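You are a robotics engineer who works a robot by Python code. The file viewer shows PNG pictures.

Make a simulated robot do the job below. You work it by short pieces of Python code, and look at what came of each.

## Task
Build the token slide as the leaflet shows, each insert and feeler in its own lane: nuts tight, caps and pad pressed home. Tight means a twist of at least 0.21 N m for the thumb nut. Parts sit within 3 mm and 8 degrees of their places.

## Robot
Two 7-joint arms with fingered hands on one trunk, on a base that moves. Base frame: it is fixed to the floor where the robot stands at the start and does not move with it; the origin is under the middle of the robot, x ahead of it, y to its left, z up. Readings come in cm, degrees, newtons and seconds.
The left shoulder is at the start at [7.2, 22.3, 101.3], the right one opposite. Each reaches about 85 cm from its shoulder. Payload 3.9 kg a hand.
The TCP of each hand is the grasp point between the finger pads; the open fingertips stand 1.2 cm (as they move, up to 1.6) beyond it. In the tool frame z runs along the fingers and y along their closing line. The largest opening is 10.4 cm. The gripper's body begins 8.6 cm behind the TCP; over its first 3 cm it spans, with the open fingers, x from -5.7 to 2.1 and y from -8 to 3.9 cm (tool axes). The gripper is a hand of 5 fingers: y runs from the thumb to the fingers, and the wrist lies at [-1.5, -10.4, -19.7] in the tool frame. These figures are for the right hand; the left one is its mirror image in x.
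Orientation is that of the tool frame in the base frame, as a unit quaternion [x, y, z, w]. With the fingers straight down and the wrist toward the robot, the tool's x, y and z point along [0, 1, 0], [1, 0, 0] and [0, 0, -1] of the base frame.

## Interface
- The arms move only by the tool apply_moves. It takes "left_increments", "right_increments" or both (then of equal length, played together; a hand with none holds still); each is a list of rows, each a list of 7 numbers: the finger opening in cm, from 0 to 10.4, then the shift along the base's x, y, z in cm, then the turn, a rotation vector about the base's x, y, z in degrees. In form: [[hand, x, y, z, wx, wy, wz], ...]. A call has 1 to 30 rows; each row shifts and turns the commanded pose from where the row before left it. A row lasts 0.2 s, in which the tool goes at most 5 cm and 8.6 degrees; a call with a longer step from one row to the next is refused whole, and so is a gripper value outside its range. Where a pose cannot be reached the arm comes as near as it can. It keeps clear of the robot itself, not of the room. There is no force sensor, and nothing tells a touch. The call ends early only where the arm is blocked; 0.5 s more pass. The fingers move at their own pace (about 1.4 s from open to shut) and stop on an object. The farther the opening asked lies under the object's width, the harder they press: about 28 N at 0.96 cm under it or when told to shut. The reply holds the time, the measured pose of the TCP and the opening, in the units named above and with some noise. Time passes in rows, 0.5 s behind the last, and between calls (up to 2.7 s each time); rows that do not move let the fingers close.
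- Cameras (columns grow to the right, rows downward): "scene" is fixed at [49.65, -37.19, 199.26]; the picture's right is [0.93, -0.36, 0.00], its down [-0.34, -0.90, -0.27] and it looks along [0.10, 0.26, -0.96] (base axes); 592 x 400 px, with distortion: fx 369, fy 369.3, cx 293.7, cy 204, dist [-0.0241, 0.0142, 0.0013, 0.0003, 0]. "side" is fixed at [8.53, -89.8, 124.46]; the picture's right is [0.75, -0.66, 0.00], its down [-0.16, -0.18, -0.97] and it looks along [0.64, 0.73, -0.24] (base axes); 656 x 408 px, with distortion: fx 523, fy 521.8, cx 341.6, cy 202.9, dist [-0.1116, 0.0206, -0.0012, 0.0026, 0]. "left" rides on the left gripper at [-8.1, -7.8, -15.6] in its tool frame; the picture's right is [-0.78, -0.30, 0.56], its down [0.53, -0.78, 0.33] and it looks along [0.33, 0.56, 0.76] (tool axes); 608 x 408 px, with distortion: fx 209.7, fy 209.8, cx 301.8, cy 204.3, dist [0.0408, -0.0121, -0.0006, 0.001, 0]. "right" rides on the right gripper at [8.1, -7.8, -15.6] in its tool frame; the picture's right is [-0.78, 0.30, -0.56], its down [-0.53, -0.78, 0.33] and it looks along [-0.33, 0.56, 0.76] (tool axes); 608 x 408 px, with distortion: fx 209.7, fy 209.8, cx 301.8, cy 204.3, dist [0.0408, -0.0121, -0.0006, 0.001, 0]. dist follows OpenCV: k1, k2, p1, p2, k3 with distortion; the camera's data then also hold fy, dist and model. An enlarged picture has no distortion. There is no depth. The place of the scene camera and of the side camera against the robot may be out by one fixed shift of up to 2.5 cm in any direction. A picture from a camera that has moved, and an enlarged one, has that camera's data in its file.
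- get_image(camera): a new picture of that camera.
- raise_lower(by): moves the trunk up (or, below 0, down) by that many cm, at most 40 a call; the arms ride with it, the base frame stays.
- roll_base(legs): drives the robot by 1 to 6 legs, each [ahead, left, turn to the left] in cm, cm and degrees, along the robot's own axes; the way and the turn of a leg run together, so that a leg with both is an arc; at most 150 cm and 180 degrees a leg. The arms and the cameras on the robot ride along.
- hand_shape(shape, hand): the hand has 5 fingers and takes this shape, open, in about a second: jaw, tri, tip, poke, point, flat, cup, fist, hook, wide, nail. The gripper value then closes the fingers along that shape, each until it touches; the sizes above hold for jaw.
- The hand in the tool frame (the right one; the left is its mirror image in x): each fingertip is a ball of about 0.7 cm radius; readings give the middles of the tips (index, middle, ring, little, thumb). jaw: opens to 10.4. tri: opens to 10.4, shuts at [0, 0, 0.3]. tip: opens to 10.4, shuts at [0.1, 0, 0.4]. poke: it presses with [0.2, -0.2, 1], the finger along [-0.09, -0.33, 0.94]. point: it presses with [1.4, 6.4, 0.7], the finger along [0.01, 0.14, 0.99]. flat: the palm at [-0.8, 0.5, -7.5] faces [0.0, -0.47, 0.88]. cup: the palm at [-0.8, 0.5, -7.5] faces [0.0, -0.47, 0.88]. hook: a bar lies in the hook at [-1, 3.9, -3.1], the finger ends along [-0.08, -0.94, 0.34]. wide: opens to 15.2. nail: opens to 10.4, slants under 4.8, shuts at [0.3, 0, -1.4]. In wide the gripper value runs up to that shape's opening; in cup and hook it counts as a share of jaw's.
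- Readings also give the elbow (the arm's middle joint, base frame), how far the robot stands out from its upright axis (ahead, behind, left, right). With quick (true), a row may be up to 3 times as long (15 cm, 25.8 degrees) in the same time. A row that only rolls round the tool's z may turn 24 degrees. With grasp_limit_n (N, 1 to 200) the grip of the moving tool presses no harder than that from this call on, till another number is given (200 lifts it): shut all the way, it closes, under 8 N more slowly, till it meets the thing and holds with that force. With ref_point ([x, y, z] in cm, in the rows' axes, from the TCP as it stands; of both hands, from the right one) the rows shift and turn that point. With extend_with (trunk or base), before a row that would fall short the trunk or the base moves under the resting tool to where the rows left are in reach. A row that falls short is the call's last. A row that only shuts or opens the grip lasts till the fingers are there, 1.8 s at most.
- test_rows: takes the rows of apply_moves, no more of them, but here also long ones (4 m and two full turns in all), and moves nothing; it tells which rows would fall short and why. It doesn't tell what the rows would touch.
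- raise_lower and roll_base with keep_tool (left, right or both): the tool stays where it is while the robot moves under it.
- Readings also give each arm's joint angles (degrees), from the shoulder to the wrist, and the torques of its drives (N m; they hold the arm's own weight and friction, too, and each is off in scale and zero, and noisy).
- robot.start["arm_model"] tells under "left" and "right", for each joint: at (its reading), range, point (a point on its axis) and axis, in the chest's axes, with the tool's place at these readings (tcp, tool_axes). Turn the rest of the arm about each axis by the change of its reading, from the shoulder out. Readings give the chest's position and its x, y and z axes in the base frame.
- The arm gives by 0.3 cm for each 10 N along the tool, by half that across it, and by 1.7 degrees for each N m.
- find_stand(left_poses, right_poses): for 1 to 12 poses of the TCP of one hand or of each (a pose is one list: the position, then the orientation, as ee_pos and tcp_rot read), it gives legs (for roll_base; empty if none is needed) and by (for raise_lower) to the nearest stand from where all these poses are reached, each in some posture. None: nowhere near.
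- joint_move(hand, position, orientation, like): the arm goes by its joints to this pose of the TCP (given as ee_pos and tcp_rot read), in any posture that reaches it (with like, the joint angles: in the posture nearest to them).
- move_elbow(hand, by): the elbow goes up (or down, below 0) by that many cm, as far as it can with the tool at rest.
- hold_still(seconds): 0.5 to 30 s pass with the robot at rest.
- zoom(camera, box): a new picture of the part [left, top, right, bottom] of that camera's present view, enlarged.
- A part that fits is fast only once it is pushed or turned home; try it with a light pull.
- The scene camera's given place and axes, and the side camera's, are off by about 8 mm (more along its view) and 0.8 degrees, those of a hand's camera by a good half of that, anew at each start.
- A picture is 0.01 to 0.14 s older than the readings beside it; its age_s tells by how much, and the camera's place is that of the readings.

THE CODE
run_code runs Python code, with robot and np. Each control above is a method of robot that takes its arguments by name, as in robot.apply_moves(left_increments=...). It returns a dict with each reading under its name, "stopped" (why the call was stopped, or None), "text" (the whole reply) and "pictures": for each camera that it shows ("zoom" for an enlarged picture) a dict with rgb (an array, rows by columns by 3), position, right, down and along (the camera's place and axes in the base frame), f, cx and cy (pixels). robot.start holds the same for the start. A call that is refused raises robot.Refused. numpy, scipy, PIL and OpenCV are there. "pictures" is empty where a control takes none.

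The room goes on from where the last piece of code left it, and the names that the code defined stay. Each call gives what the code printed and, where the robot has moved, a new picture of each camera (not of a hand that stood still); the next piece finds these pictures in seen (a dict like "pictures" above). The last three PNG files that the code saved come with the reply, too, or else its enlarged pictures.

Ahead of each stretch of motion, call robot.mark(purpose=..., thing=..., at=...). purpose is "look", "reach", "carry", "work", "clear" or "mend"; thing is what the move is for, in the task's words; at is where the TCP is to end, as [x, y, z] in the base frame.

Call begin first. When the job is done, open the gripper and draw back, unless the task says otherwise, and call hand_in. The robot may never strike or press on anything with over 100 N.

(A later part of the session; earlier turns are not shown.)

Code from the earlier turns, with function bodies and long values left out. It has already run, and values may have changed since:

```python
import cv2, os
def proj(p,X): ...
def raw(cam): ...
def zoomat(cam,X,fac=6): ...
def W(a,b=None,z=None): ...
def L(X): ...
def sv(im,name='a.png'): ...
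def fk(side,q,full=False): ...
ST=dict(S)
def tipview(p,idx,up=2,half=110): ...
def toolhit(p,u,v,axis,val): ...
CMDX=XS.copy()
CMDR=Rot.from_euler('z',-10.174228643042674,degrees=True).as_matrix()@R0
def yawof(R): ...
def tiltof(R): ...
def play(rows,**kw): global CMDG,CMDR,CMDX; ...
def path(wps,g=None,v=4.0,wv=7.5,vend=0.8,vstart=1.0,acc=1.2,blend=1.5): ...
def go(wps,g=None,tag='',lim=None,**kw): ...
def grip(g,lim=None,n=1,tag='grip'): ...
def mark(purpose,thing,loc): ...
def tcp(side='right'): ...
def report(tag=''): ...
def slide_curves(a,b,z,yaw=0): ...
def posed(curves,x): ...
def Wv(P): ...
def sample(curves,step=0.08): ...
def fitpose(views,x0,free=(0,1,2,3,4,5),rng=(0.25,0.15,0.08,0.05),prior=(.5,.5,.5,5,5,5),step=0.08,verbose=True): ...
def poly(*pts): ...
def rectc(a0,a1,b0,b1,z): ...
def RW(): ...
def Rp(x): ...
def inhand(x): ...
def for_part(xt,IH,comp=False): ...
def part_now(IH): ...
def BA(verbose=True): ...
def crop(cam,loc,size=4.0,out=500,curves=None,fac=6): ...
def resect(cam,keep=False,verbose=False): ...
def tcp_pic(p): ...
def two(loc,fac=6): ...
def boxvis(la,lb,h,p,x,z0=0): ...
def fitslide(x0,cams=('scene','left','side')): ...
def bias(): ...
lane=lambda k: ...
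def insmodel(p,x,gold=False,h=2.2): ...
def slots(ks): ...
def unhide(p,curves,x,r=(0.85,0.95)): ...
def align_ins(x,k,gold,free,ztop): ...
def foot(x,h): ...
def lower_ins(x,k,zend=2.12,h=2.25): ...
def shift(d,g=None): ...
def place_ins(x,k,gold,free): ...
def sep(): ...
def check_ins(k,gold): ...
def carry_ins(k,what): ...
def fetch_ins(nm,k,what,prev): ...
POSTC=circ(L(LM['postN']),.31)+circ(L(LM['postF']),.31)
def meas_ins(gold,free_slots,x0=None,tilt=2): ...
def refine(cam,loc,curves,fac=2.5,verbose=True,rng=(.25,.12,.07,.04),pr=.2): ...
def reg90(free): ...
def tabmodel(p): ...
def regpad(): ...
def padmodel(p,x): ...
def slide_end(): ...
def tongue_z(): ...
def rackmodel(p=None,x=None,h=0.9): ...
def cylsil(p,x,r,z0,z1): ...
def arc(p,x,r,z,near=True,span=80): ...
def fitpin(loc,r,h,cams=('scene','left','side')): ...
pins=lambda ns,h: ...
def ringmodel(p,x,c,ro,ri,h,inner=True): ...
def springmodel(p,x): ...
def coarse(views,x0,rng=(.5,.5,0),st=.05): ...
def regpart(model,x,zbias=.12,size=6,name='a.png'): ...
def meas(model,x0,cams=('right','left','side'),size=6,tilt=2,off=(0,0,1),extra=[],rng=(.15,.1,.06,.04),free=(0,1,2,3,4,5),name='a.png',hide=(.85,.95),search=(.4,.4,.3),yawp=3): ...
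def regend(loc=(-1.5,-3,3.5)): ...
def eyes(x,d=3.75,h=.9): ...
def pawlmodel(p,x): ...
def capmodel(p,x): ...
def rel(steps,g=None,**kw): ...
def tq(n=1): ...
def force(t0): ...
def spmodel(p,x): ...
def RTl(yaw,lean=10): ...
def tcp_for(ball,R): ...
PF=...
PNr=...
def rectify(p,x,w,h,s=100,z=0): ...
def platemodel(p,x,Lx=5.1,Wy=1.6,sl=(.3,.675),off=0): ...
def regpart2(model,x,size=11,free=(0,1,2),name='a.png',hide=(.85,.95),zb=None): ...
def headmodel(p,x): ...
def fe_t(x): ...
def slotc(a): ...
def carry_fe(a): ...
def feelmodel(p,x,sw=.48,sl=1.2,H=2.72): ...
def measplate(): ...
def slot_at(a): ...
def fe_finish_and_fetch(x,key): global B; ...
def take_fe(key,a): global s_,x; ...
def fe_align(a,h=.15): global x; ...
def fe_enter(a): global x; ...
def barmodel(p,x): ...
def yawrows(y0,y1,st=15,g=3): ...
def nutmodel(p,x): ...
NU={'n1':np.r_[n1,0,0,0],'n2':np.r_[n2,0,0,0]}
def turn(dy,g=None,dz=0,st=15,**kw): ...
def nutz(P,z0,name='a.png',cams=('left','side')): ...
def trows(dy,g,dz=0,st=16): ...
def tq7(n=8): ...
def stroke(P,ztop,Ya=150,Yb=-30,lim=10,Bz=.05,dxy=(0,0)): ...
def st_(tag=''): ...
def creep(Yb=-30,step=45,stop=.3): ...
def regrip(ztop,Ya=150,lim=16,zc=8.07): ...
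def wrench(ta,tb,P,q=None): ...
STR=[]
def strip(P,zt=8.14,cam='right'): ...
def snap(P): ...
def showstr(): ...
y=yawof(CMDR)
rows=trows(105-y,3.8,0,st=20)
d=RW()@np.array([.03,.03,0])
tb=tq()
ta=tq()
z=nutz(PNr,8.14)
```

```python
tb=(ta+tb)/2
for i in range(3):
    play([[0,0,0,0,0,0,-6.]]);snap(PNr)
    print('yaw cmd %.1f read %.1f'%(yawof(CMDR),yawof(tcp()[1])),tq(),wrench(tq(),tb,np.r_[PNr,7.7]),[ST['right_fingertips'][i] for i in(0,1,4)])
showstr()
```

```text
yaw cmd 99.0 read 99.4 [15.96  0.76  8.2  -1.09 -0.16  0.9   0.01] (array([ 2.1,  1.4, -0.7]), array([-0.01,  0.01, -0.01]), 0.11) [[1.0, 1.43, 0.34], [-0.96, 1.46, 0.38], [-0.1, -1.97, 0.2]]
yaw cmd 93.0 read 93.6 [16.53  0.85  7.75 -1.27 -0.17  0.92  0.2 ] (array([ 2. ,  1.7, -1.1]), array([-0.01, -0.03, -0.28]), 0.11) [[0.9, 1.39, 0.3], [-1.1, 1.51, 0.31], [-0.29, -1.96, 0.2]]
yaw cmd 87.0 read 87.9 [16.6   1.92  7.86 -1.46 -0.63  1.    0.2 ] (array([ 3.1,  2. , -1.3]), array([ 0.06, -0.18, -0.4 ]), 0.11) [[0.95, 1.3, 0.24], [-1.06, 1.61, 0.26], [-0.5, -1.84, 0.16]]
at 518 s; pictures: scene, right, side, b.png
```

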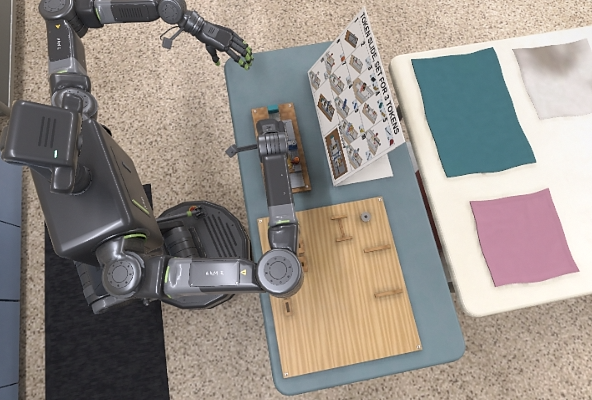

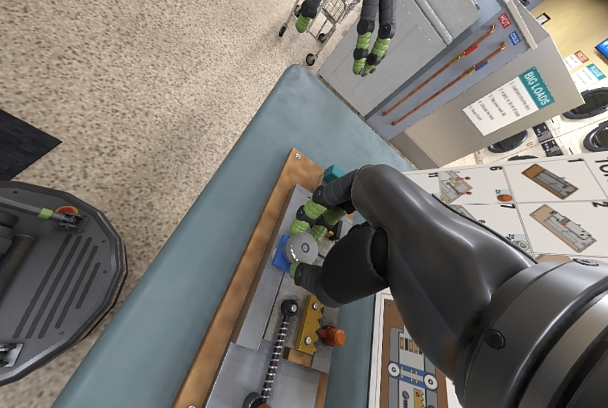

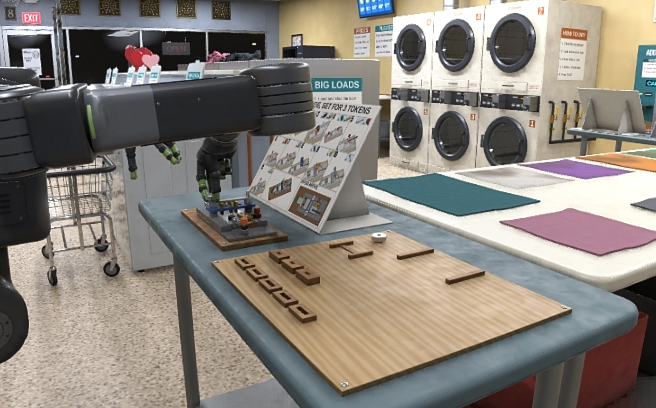

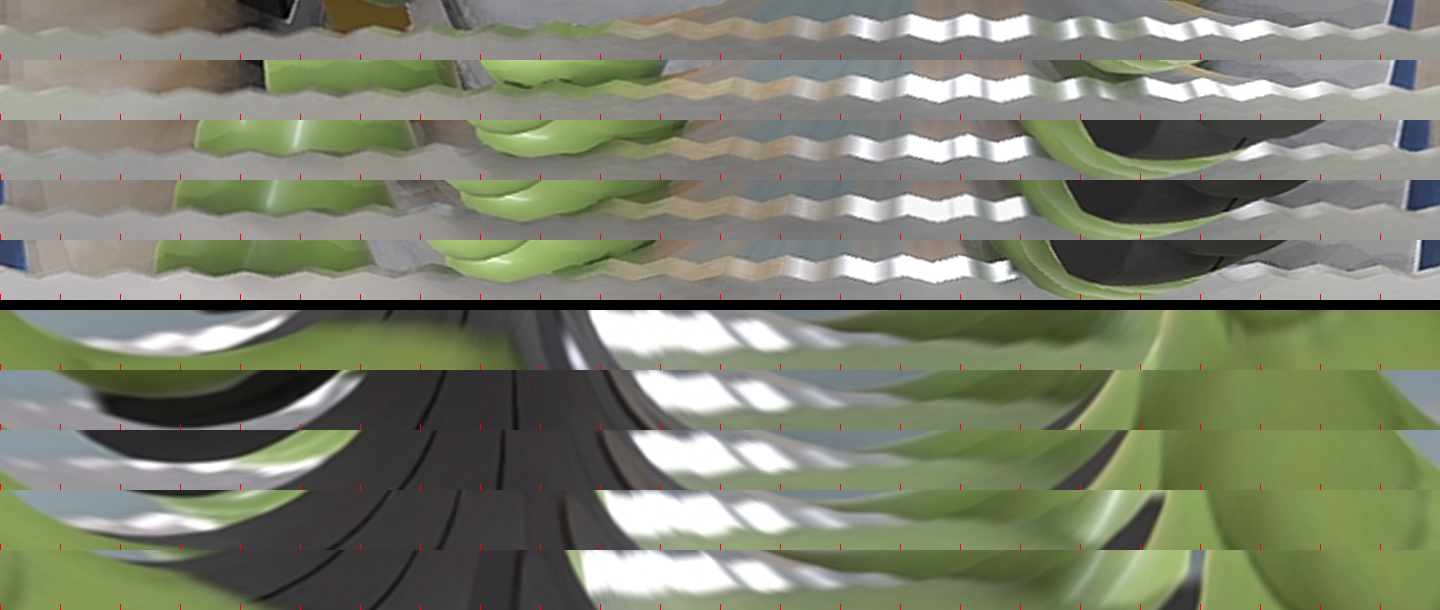

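```python
play([[0,0,0,0,0,0,-7.]]);snap(PNr)
ta=tq();ya=yawof(tcp()[1]);print('yaw cmd %.1f read %.1f'%(yawof(CMDR),ya),ta,wrench(ta,tb,np.r_[PNr,7.7]),[ST['right_fingertips'][i] for i in(0,1,4)])
mark('clear','thumb nut',np.r_[PNr,11])
play([[3.9,0,0,0,0,0,0]]*2);snap(PNr);print('open: yaw read %.1f'%yawof(tcp()[1]),tq(),wrench(ta,tq(),np.r_[PNr,7.7]))
showstr()
```

```text
yaw cmd 80.0 read 81.0 [16.2   2.18  7.33 -1.18 -0.41  0.35  0.27] (array([ 2.2, -0.3, -1.3]), array([ 0.04, -0.19, -0.48]), 0.11) [[0.95, 1.3, 0.24], [-0.78, 1.71, 0.35], [-0.5, -1.84, 0.16]]
open: yaw read 80.3 [15.57  0.17  7.85 -0.49 -0.13  0.8   0.08] (array([ 1.1, -2.7,  0.6]), array([ 0.06, -0.06, -0.34]), 0.11)
at 520 s; pictures: scene, right, side, b.png
```

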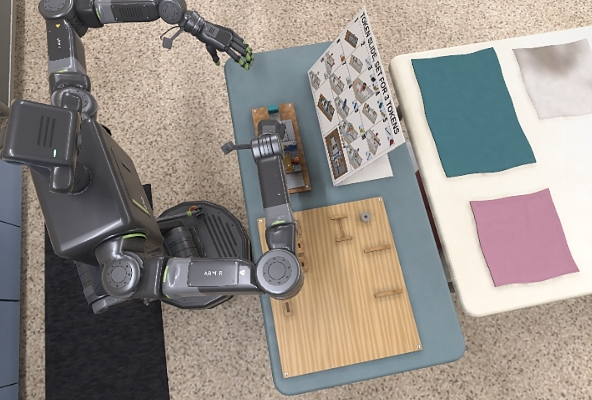

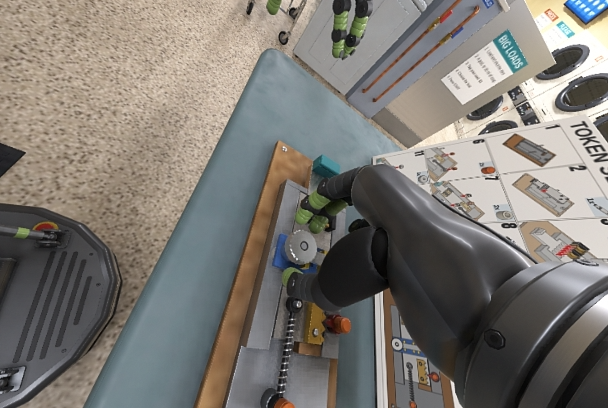

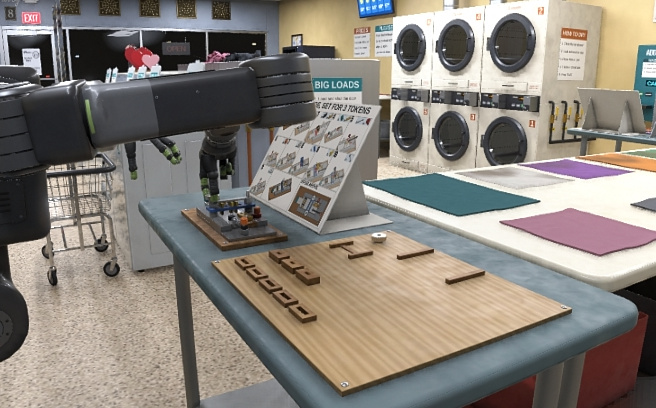

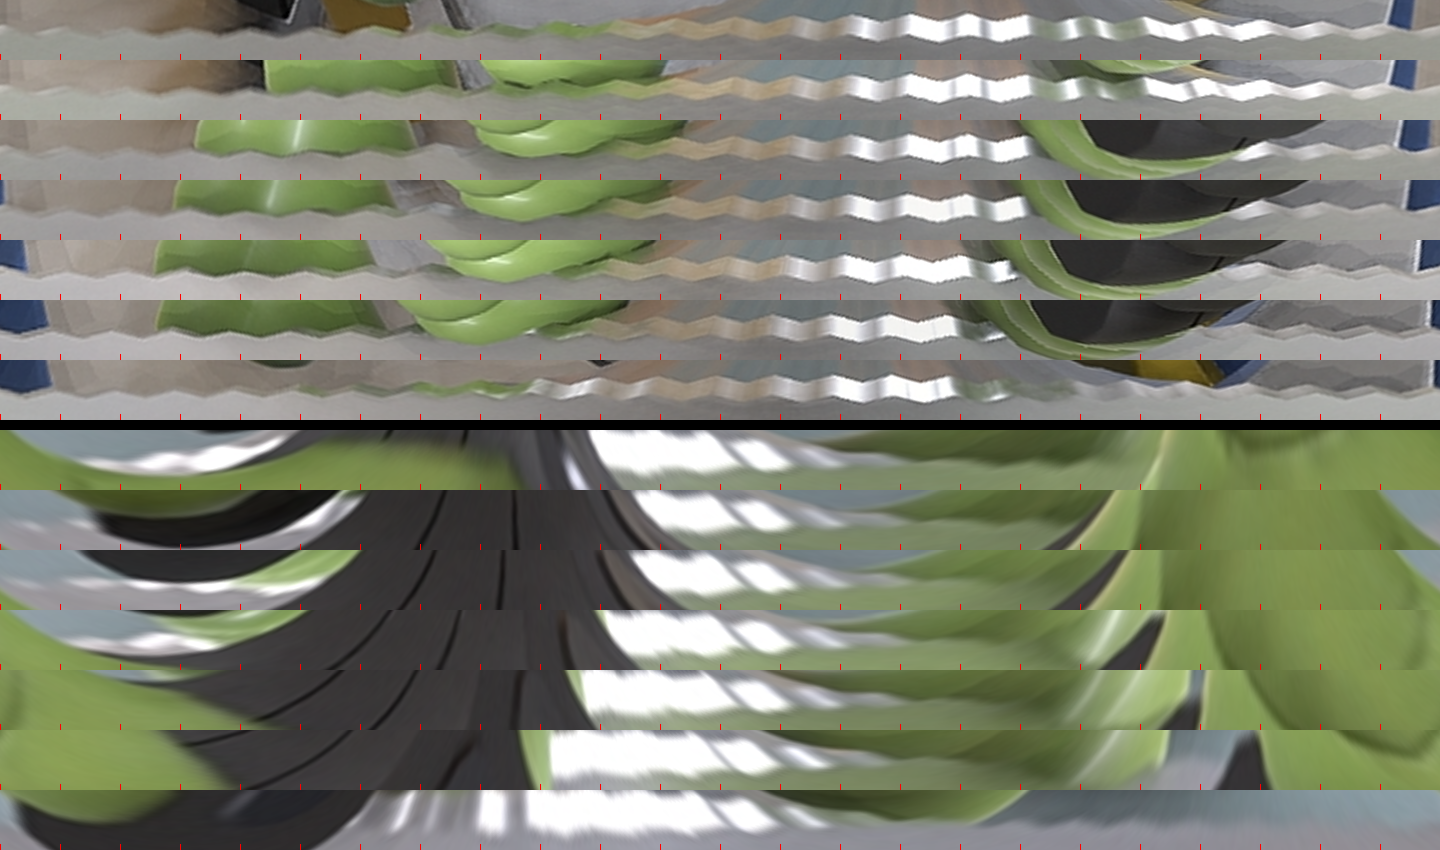

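```python
NU['n2'][:2]=[21.23,-25.84];n2=NU['n2'][:3]
yw=70;B=np.array([-.18,.25,.1]);tg=np.r_[n2[:2],2.3];c=L(CMDX)
rows=path([(np.r_[c[:2],10.4],CMDR,4.0),((-1,-7,10.6),78,4.0),((9,-20,9),74,4.0),(tg-B+[-1.5,.5,4.2],yw,4.0),(tg-B+[0,0,1.8],yw,4.0)],vend=.45,vstart=.7,acc=1.0,blend=2,v=3.8)
t=robot.test_rows(right_increments=rows+[[4,0,0,-1.9,0,0,0]])['text'];print(len(rows),t[:100])
if 'every row' in t:
    mark('reach','thumb nut',tg);play(rows,grasp_limit_n=10);report();B=regpart(nutmodel,NU['n2'],size=5)
```

```text
15 every row is in reach
right fingertips at the last pose, as now bent (base frame): [[80.5, -18.4, 91
 t 523.6 tcp [ 21.34 -25.81   4.11] err [-0.07  0.28  0.11] yaw 70.1 tilt [-0.2  0. ] grip 4.04 q [89, 44, -90, 56, 117, -61, -51]
fit [ 21.39 -25.71   2.38   0.     0.     0.  ] [('right', 143, 0.9)]
tcp [ 21.17 -25.94   4.12] bias [-0.24  0.15  0.12] [0.94, 2.75, 0.34] [0.03, -2.76, 0.25]
at 524 s; pictures: scene, right, side, a.png
```

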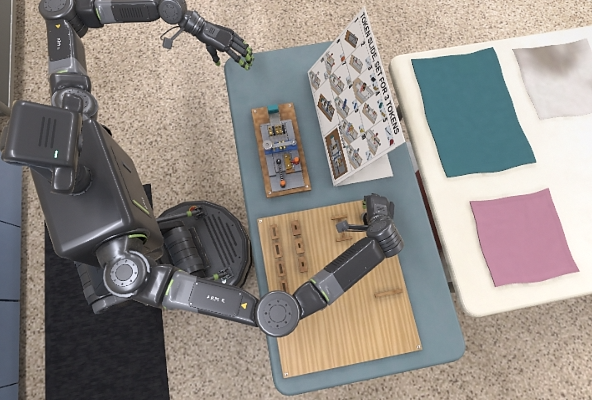

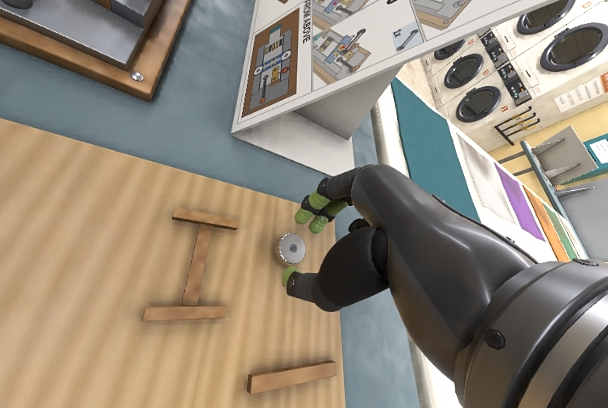

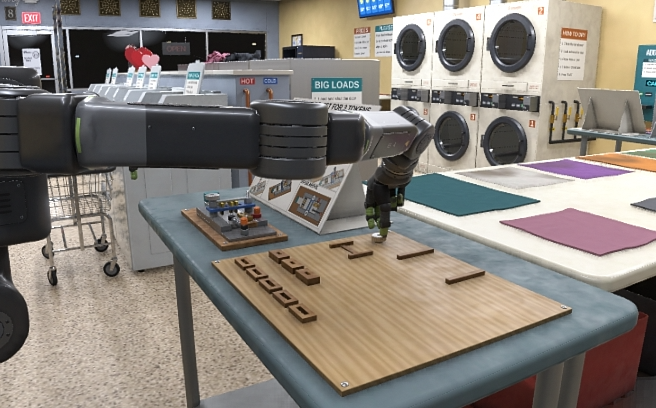

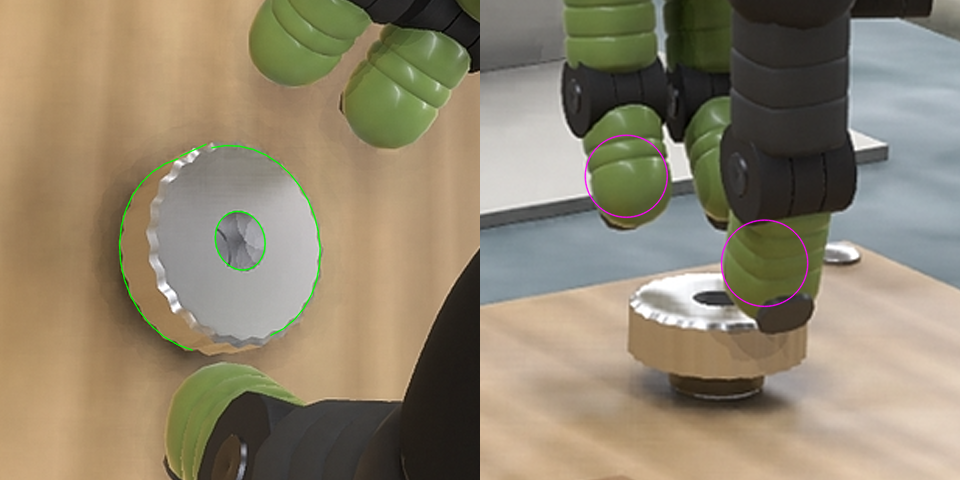

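```python
go([(tg-B,yw,4.0)],v=.6,vend=.3,vstart=.45);grip(0,lim=10)
Y0=140;B=np.array([-.14,.2,.05]);tg=np.r_[PF,9.8]
rows=path([(L(CMDX)+[-.5,0,3.5],yw),((8,-19,10.2),100),(tg+[.3,-6,1.3]-B,Y0-8),(tg+[0,0,.9]-B,Y0),(tg-B,Y0)],v=3.4,acc=.9,vstart=.6,vend=.4,blend=2.5)
t=robot.test_rows(right_increments=rows+[[0,0,0,-1.5,0,0,0]]+yawrows(Y0,-30,g=0))['text'];print(len(rows),t[:100],sep())
if 'every row' in t and 2.0<sep()<3.1:
    mark('carry','thumb nut',np.r_[PF,8.5]);play(rows);report();regend();print(ST['right_fingertips'])
    x=meas(nutmodel,np.r_[L(tcp()[0])+[0,0,.15],0,0,0],size=5,off=(0,0,-1.2),free=(0,1,2,3,4),extra=POSTC,tilt=3)
```

```text
t 524.7 tcp [ 21.38 -25.6    2.34] err [-0.09  0.39  0.16] yaw 70.2 tilt [-0.  0.] grip 4.04 q [87, 43, -90, 55, 117, -60, -52]
grip t 526.1 tcp [ 21.37 -25.62   2.37] err [-0.09  0.37  0.18] yaw 70.2 tilt [-0.1  0. ] grip 2.1 q [87, 43, -90, 55, 117, -60, -52]
  tips [[0.88, 1.8, 0.32], [-0.89, 1.66, 0.43], [-2.5, -0.69, -5.73], [-3.59, -0.78, -6.36], [0.01, -1.94, 0.35]]
16 every row is in reach
right fingertips at the last pose, as now bent (base frame): [[69.6, 6.9, 97.9 2.3400000000000003
 t 529.7 tcp [3.99 0.13 9.7 ] err [-0.14  0.33 -0.05] yaw 140.3 tilt [ 0.  -0.2] grip 2.07 q [92, 9, -86, 48, 124, -90, -85]
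resect right 2 ['S3', 'L10'] pn [-0.08  0.02  0.19] [ 0.04 -0.03 -0.14] rms 0.23
refine right [-0.063 -0.012  0.012]
[[0.9, 1.78, 0.47], [-1.03, 1.8, 0.43], [-2.46, -0.41, -6.59], [-3.6, -0.57, -7.0], [0.01, -1.93, 0.25]]
fit [ 3.98  0.11  9.93 -0.9  -0.68  0.  ] [('right', 121, 0.88), ('left', 35, 0.86), ('side', 158, 0.92)]
tcp [3.97 0.14 9.87] bias [-0.16  0.34  0.12]
at 530 s; pictures: scene, right, side, a.png
```

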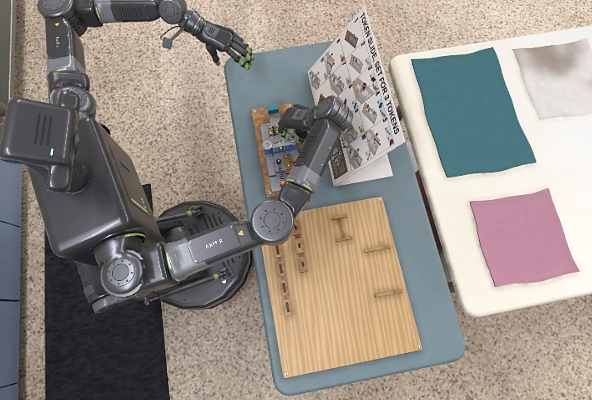

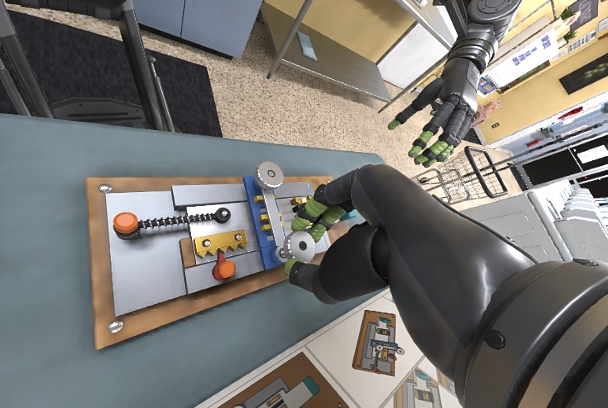

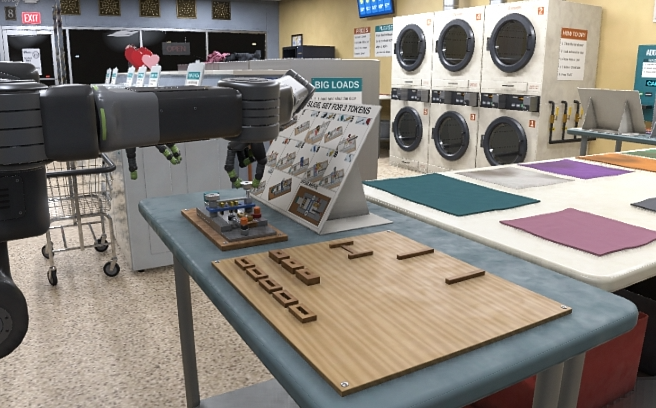

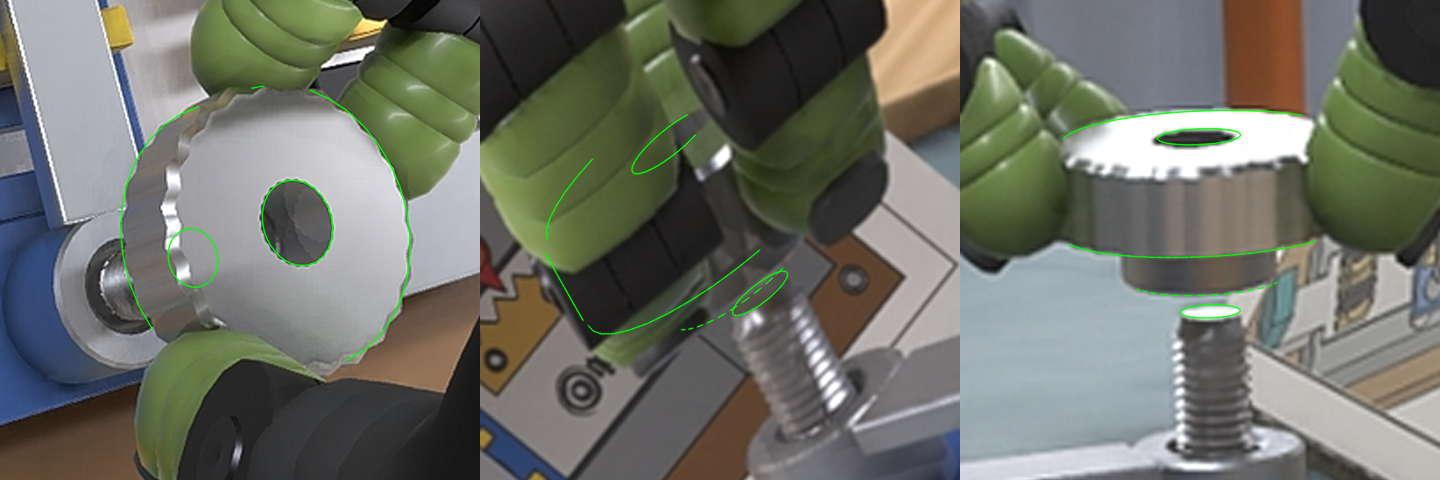

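```python
t0=tq()
rel([(.04,-.09,-.1),(0,0,-.2),(0,0,-.15),(0,0,-.15),(0,0,-.2)]);report();regend()
x=meas(nutmodel,np.r_[PF,9.15,0,0,0],size=5,off=(0,0,-1.2),free=(0,1,2,3,4),tilt=3,cams=('right','side'),search=(.2,.2,.4));print(force(t0),ST['right_fingertips'])
```

```text
t 530.9 tcp [ 4.02 -0.06  9.03] err [-0.15  0.23  0.08] yaw 140.2 tilt [-0.  -0.3] grip 1.97 q [92, 9, -86, 48, 124, -90, -85]
resect right 2 ['S3', 'L10'] pn [-0.01  0.06  0.12] [ 0.04 -0.03 -0.11] rms 0.16
refine right [-0.063 -0.011  0.002]
fit [ 4.09  0.03  9.14 -2.87  0.22  0.  ] [('right', 114, 0.9), ('side', 145, 0.95)]
tcp [4.07 0.01 9.15] bias [-0.1  0.3  0.2]
[-0.5  0.   0.6] [[0.9, 1.78, 0.47], [-0.76, 1.73, 0.42], [-2.46, -0.41, -6.59], [-3.71, -0.51, -7.06], [-0.09, -1.88, 0.31]]
at 531 s; pictures: scene, right, side, a.png
```

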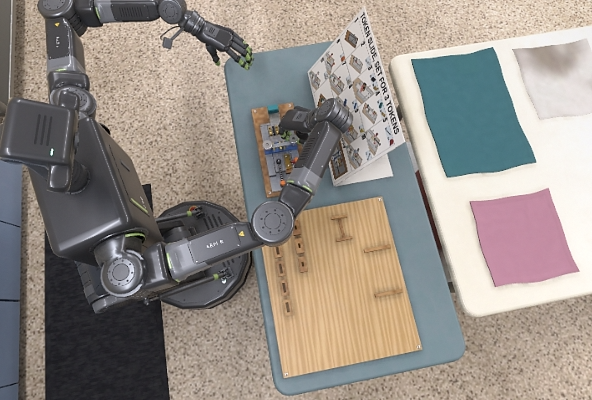

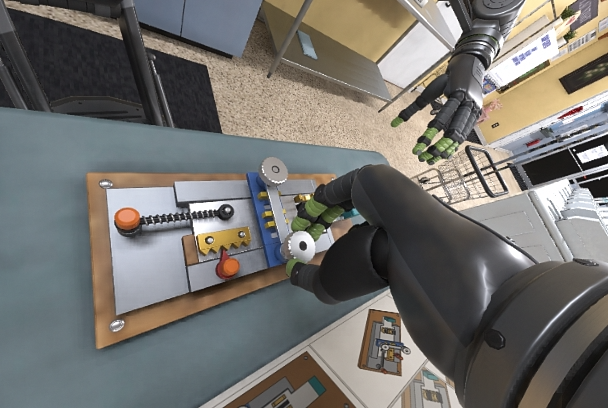

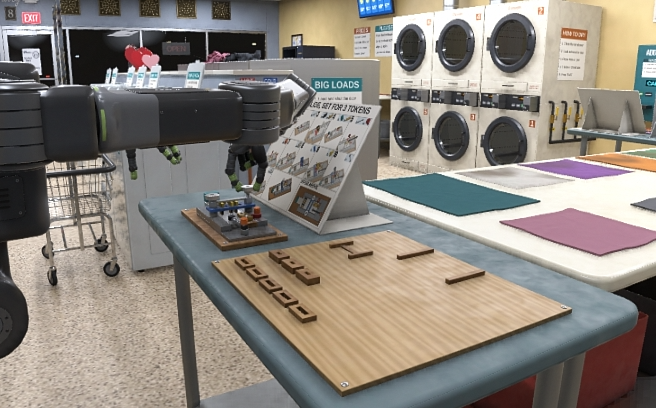

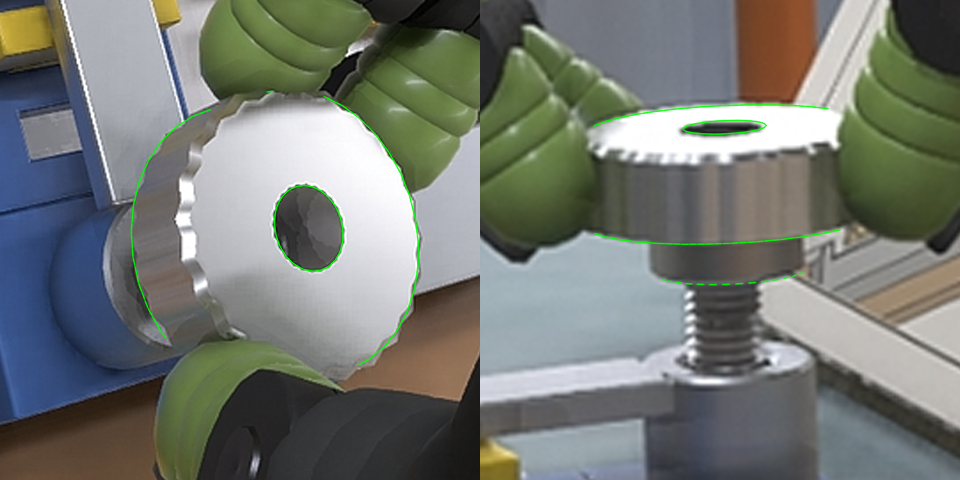

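```python
rel([(-.05,-.03,-.15),(0,0,-.2),(0,0,-.2),(0,0,-.17)]);report();print(force(t0));z=nutz(PF,8.66,name='b.png')
if z<8.75:
    mark('work','thumb nut',np.r_[PF,8.1])
    turn(-160,dz=0,st=16);report();print(tq(),[ST['right_fingertips'][i] for i in(0,1,4)]);z=nutz(PF,8.6)
```

```text
t 531.8 tcp [ 3.93 -0.02  8.46] err [-0.19  0.3   0.23] yaw 140.2 tilt [-0.1 -0.3] grip 2.04 q [91, 10, -86, 49, 123, -89, -85]
[0.7 1.1 4.2]
fit [3.99 0.   8.68 0.   0.   0.  ] [('left', 41, 0.56), ('side', 129, 0.72)]
 t 534.4 tcp [4.   0.03 8.44] err [-0.12  0.35  0.21] yaw -19.8 tilt [-0.   0.2] grip 1.98 q [110, 5, -112, 86, 76, -87, 117]
[15.23  2.08  5.57 -1.69 -0.26 -0.53  0.01] [[0.89, 1.7, 0.35], [-0.85, 1.71, 0.4], [0.07, -2.01, 0.29]]
fit [3.99 0.   8.6  0.   0.   0.  ] [('left', 66, 0.73), ('side', 151, 0.77)]
at 534 s; pictures: scene, right, side, b.png, a.png
```

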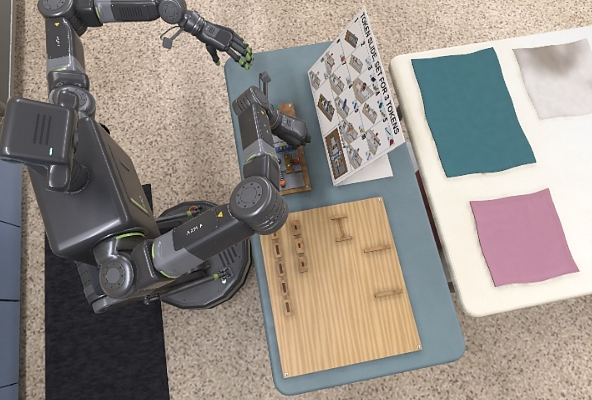

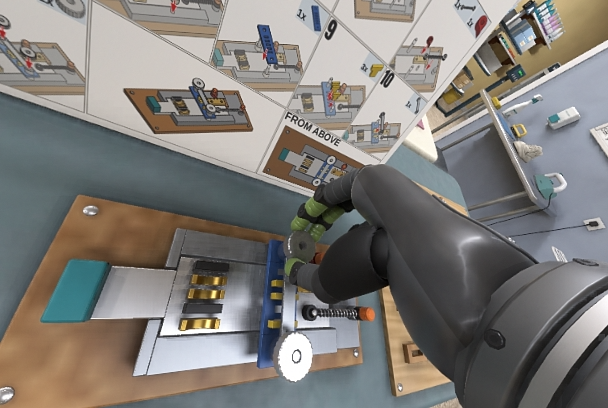

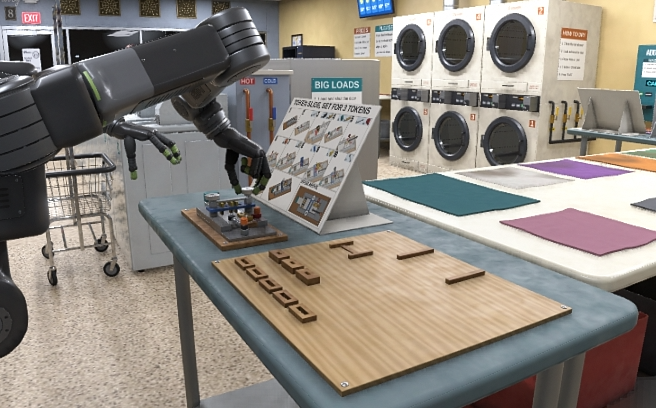

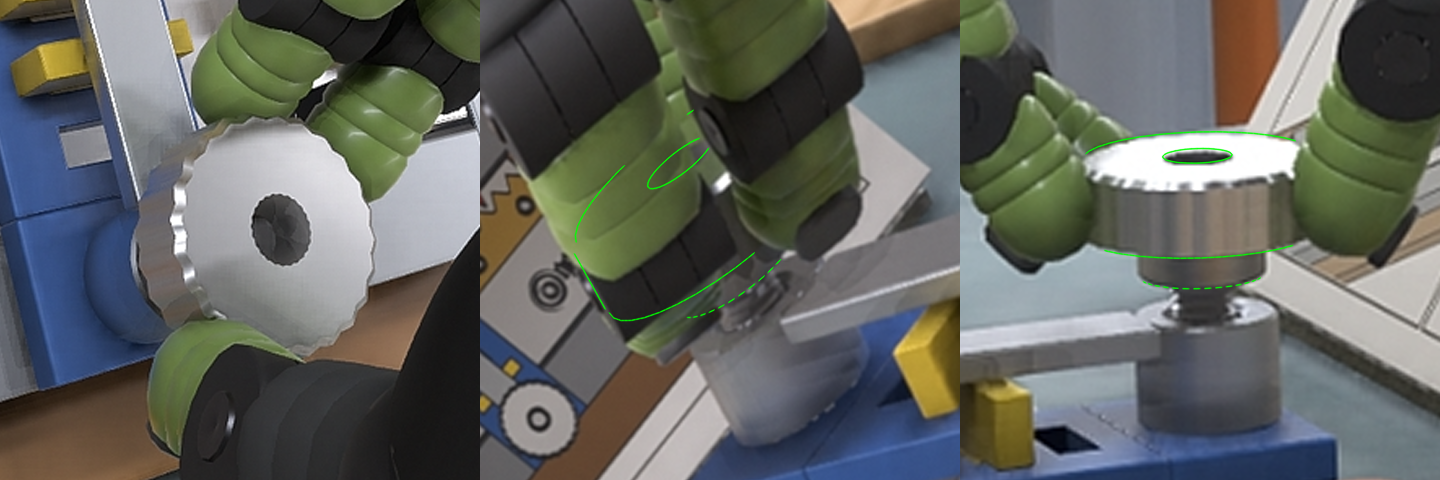

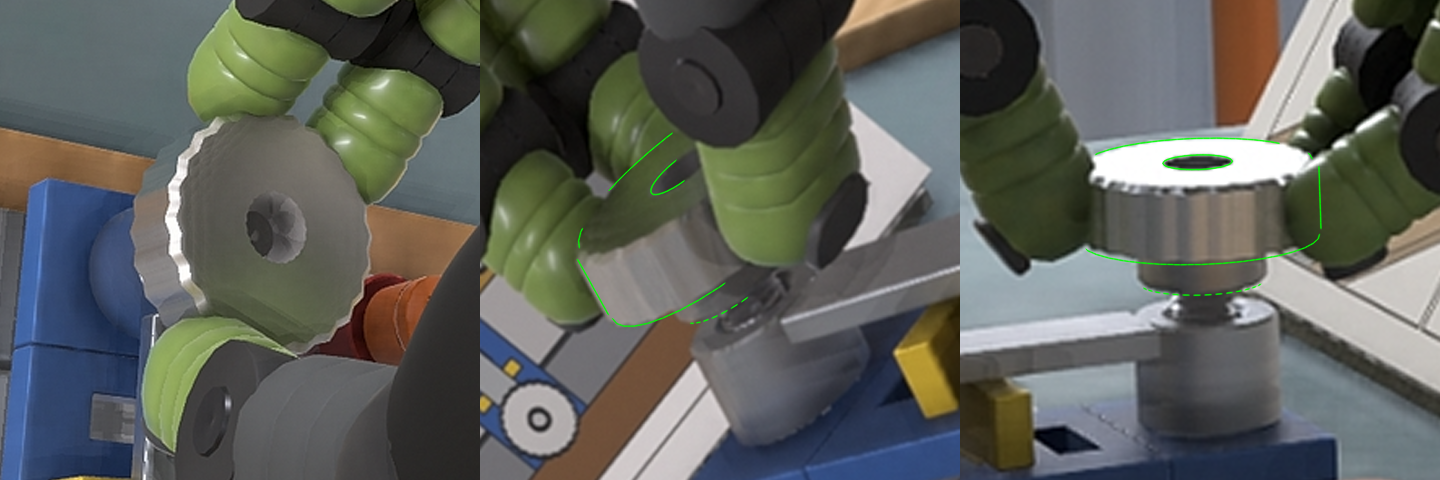

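```python
print(robot.test_rows(right_increments=trows(160,3.8,st=22)+trows(-180,0))['text'][:40])
for i in range(6):
    zp=z;z=stroke(PF,z,Ya=140,Yb=-40,Bz=.12,dxy=(0,0))
    if zp-z<.02 or z<8.24: break
```

```text
every row is in reach
right fingertips a
23 t 541.4 tcp [ 4.11 -0.06  8.51] err [-0.01  0.26  0.2 ] yaw -39.9 tilt [ 0. -0.] grip 2.07 q [102, 1, -104, 76, 75, -103, 128]
   [16.28  2.1   5.58 -1.35 -0.35 -1.13  0.02] [[0.89, 1.7, 0.35], [-0.85, 1.71, 0.4], [0.12, -2.01, 0.27]]
fit [3.99 0.   8.54 0.   0.   0.  ] [('left', 53, 0.81), ('side', 134, 0.81)]
24 t 548.8 tcp [ 4.01 -0.01  8.42] err [-0.11  0.31  0.18] yaw -40.0 tilt [-0.   0.2] grip 2.13 q [102, 1, -102, 76, 73, -104, 127]
   [16.42  1.66  5.49 -1.22 -0.33 -1.1   0.  ] [[0.84, 1.7, 0.47], [-0.84, 1.81, 0.46], [0.12, -2.01, 0.27]]
fit [3.99 0.   8.48 0.   0.   0.  ] [('left', 53, 0.72), ('side', 162, 0.73)]
24 t 556.1 tcp [ 3.97 -0.03  8.46] err [-0.15  0.29  0.27] yaw -40.0 tilt [0.  0.2] grip 2.14 q [100, 1, -100, 76, 71, -106, 126]
   [17.37  0.22  7.09 -0.73 -0.45 -0.44  0.09] [[0.88, 1.58, 0.41], [-0.91, 1.69, 0.37], [-0.03, -1.98, 0.25]]
fit [3.99 0.   8.42 0.   0.   0.  ] [('left', 53, 0.74), ('side', 153, 0.71)]
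24 t 563.5 tcp [ 4.03 -0.03  8.48] err [-0.09  0.29  0.35] yaw -40.2 tilt [-0.2  0.2] grip 2.03 q [99, 1, -99, 76, 70, -106, 127]
   [16.37  1.52  6.38 -0.12  0.25 -1.21 -0.06] [[0.91, 1.63, 0.41], [-0.91, 1.69, 0.37], [0.05, -2.0, 0.27]]
fit [3.99 0.   8.35 0.   0.   0.  ] [('left', 50, 0.74), ('side', 121, 0.79)]
24 t 570.6 tcp [ 4.06 -0.    8.53] err [-0.06  0.32  0.47] yaw -39.9 tilt [-0.1  0.1] grip 2.13 q [99, 1, -100, 76, 70, -106, 126]
   [15.74  0.99  5.31 -0.73 -0.18 -0.63 -0.01] [[0.83, 1.69, 0.44], [-0.91, 1.69, 0.37], [-0.05, -1.99, 0.33]]
fit [3.99 0.   8.29 0.   0.   0.  ] [('left', 55, 0.75), ('side', 160, 0.64)]
24 t 578.1 tcp [ 3.98 -0.01  8.48] err [-0.14  0.31  0.45] yaw -39.7 tilt [-0.1  0. ] grip 2.16 q [99, 1, -100, 76, 70, -106, 127]
   [17.14  1.32  6.02 -1.02 -0.25 -1.12  0.02] [[0.83, 1.69, 0.44], [-0.81, 1.82, 0.38], [0.16, -1.94, 0.38]]
fit [3.99 0.   8.23 0.   0.   0.  ] [('left', 50, 0.66), ('side', 157, 0.68)]
at 578 s; pictures: scene, right, side, a.png
```

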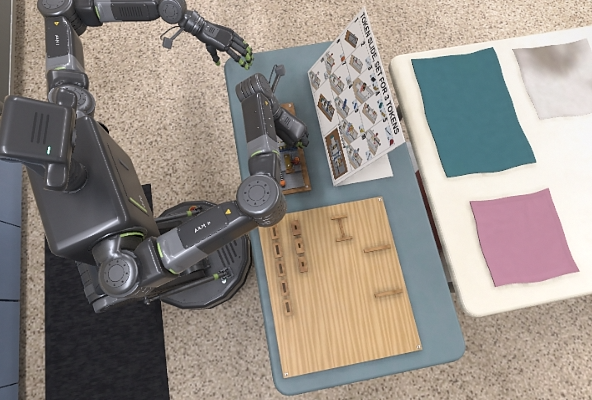

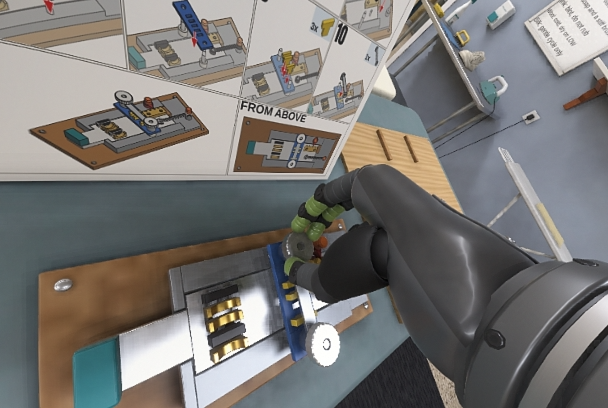

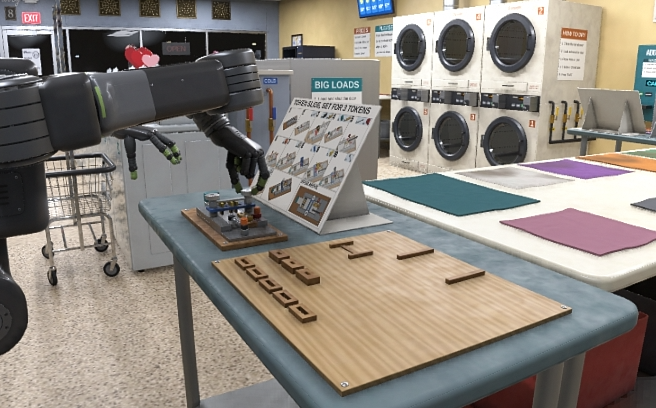

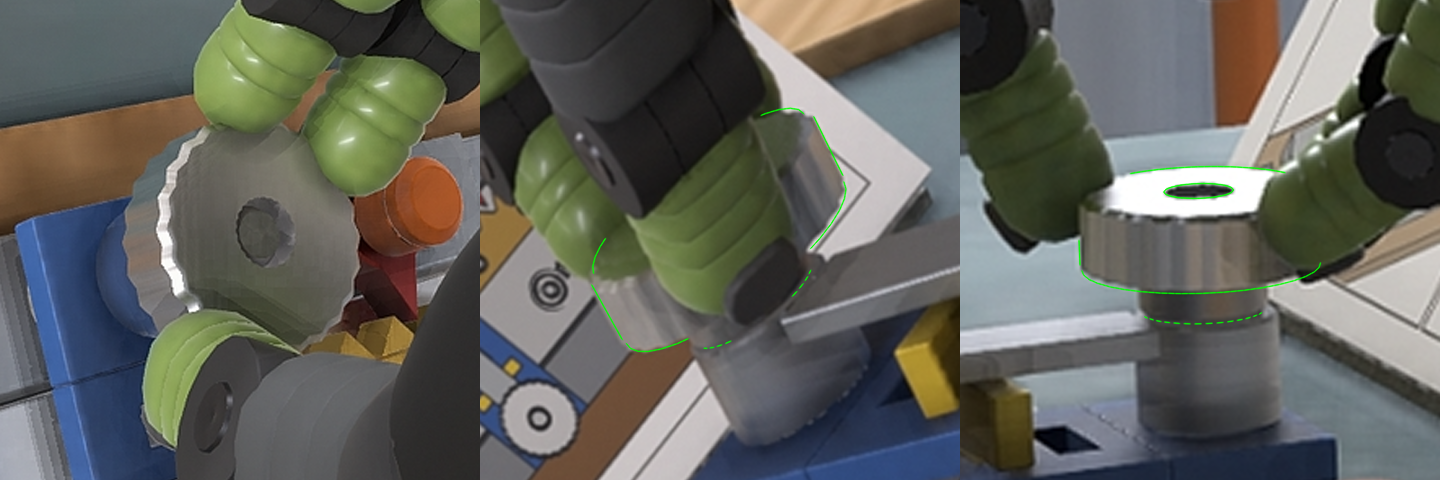

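```python
regrip(z,Ya=140,lim=14,zc=7.85);report()
turn(-110,g=0,dz=-.03,st=16);st_();report()
turn(-35,g=0,dz=-.01);st_();z=nutz(PF,8.18)
```

```text
closed yaw 140 tq [19.23 -0.74  6.    1.51  1.08  0.11  0.12] [[0.94, 1.54, 0.42], [-0.8, 1.81, 0.26], [0.05, -1.93, 0.3]]
 t 583.4 tcp [ 3.9  -0.09  8.45] err [-0.22  0.23  0.6 ] yaw 140.6 tilt [ 0.  -0.1] grip 2.18 q [88, 9, -79, 49, 117, -92, -84]
 yaw 30 tq [16.86  1.99  6.64 -0.97 -0.82 -0.54 -0.02] [[0.9, 1.69, 0.39], [-0.96, 1.78, 0.33], [0.13, -1.85, 0.24]]
 t 585.4 tcp [3.98 0.01 8.37] err [-0.14  0.33  0.55] yaw 30.5 tilt [-0.3 -0. ] grip 2.11 q [99, 23, -99, 99, 60, -66, 70]
 yaw -5 tq [16.45  3.03  6.12 -1.64 -0.89 -1.11  0.01] [[0.9, 1.69, 0.39], [-0.86, 1.78, 0.3], [-0.07, -1.93, 0.31]]
fit [3.99 0.   8.21 0.   0.   0.  ] [('left', 65, 0.75), ('side', 152, 0.64)]
at 586 s; pictures: scene, right, side, a.png
```

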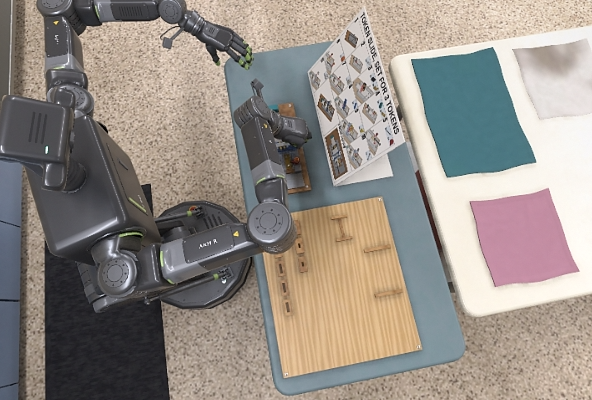

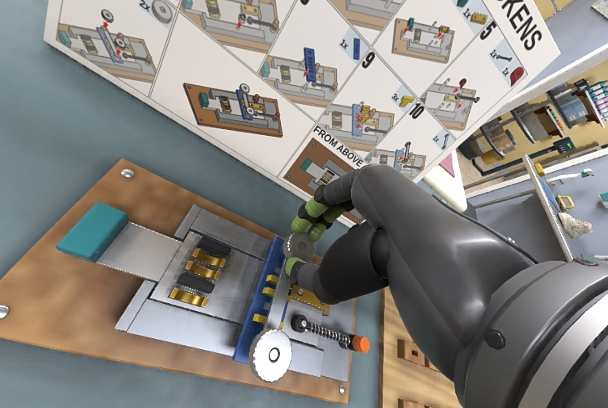

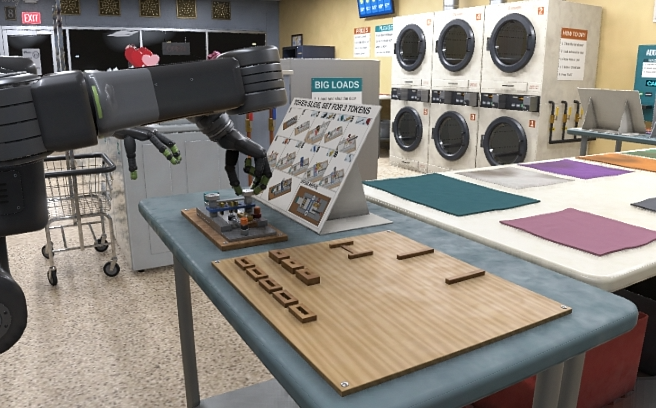

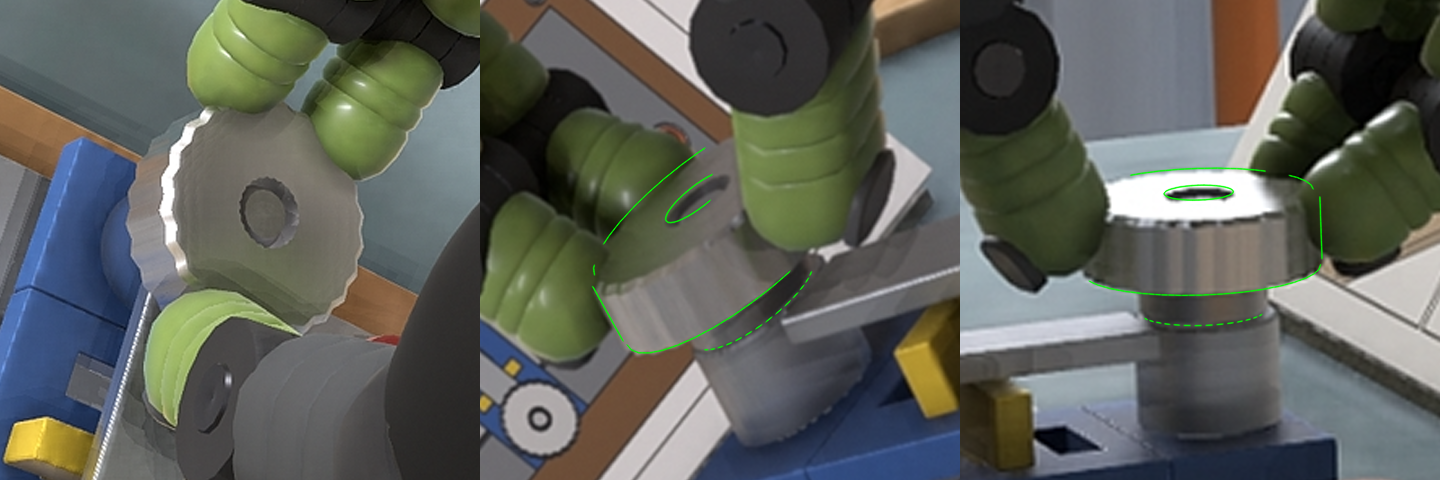

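```python
y=yawof(CMDR)
play([[3.8,0,0,0,0,0,0]]+trows(130-y,3.8,-.38,st=22));report()
dz=8.08-L(tcp()[0])[2]
if abs(dz)>.1: rel([(0,0,dz)]);report()
tb=tq();grip(0,lim=200);tb=(tb+tq())/2;STR=[];snap(PF);z=nutz(PF,8.18)
```

```text
t 589.8 tcp [ 3.92 -0.05  7.86] err [-0.2   0.27  0.43] yaw 130.6 tilt [ 0.2 -0.1] grip 3.81 q [87, 13, -81, 56, 117, -84, -74]
 t 590.5 tcp [ 3.91 -0.03  8.11] err [-0.21  0.29  0.46] yaw 130.6 tilt [0.1 0. ] grip 3.81 q [88, 13, -81, 56, 117, -84, -74]
grip t 592.1 tcp [ 3.97 -0.04  8.13] err [-0.15  0.28  0.48] yaw 130.5 tilt [0.1 0. ] grip 1.91 q [88, 13, -81, 56, 117, -84, -74]
  tips [[0.83, 1.69, 0.42], [-0.87, 1.71, 0.28], [-2.5, -0.68, -6.15], [-3.58, -0.76, -6.62], [0.02, -1.77, 0.36]]
fit [3.99 0.   8.22 0.   0.   0.  ] [('left', 29, 0.69), ('side', 122, 0.6)]
at 592 s; pictures: scene, right, side, a.png
```

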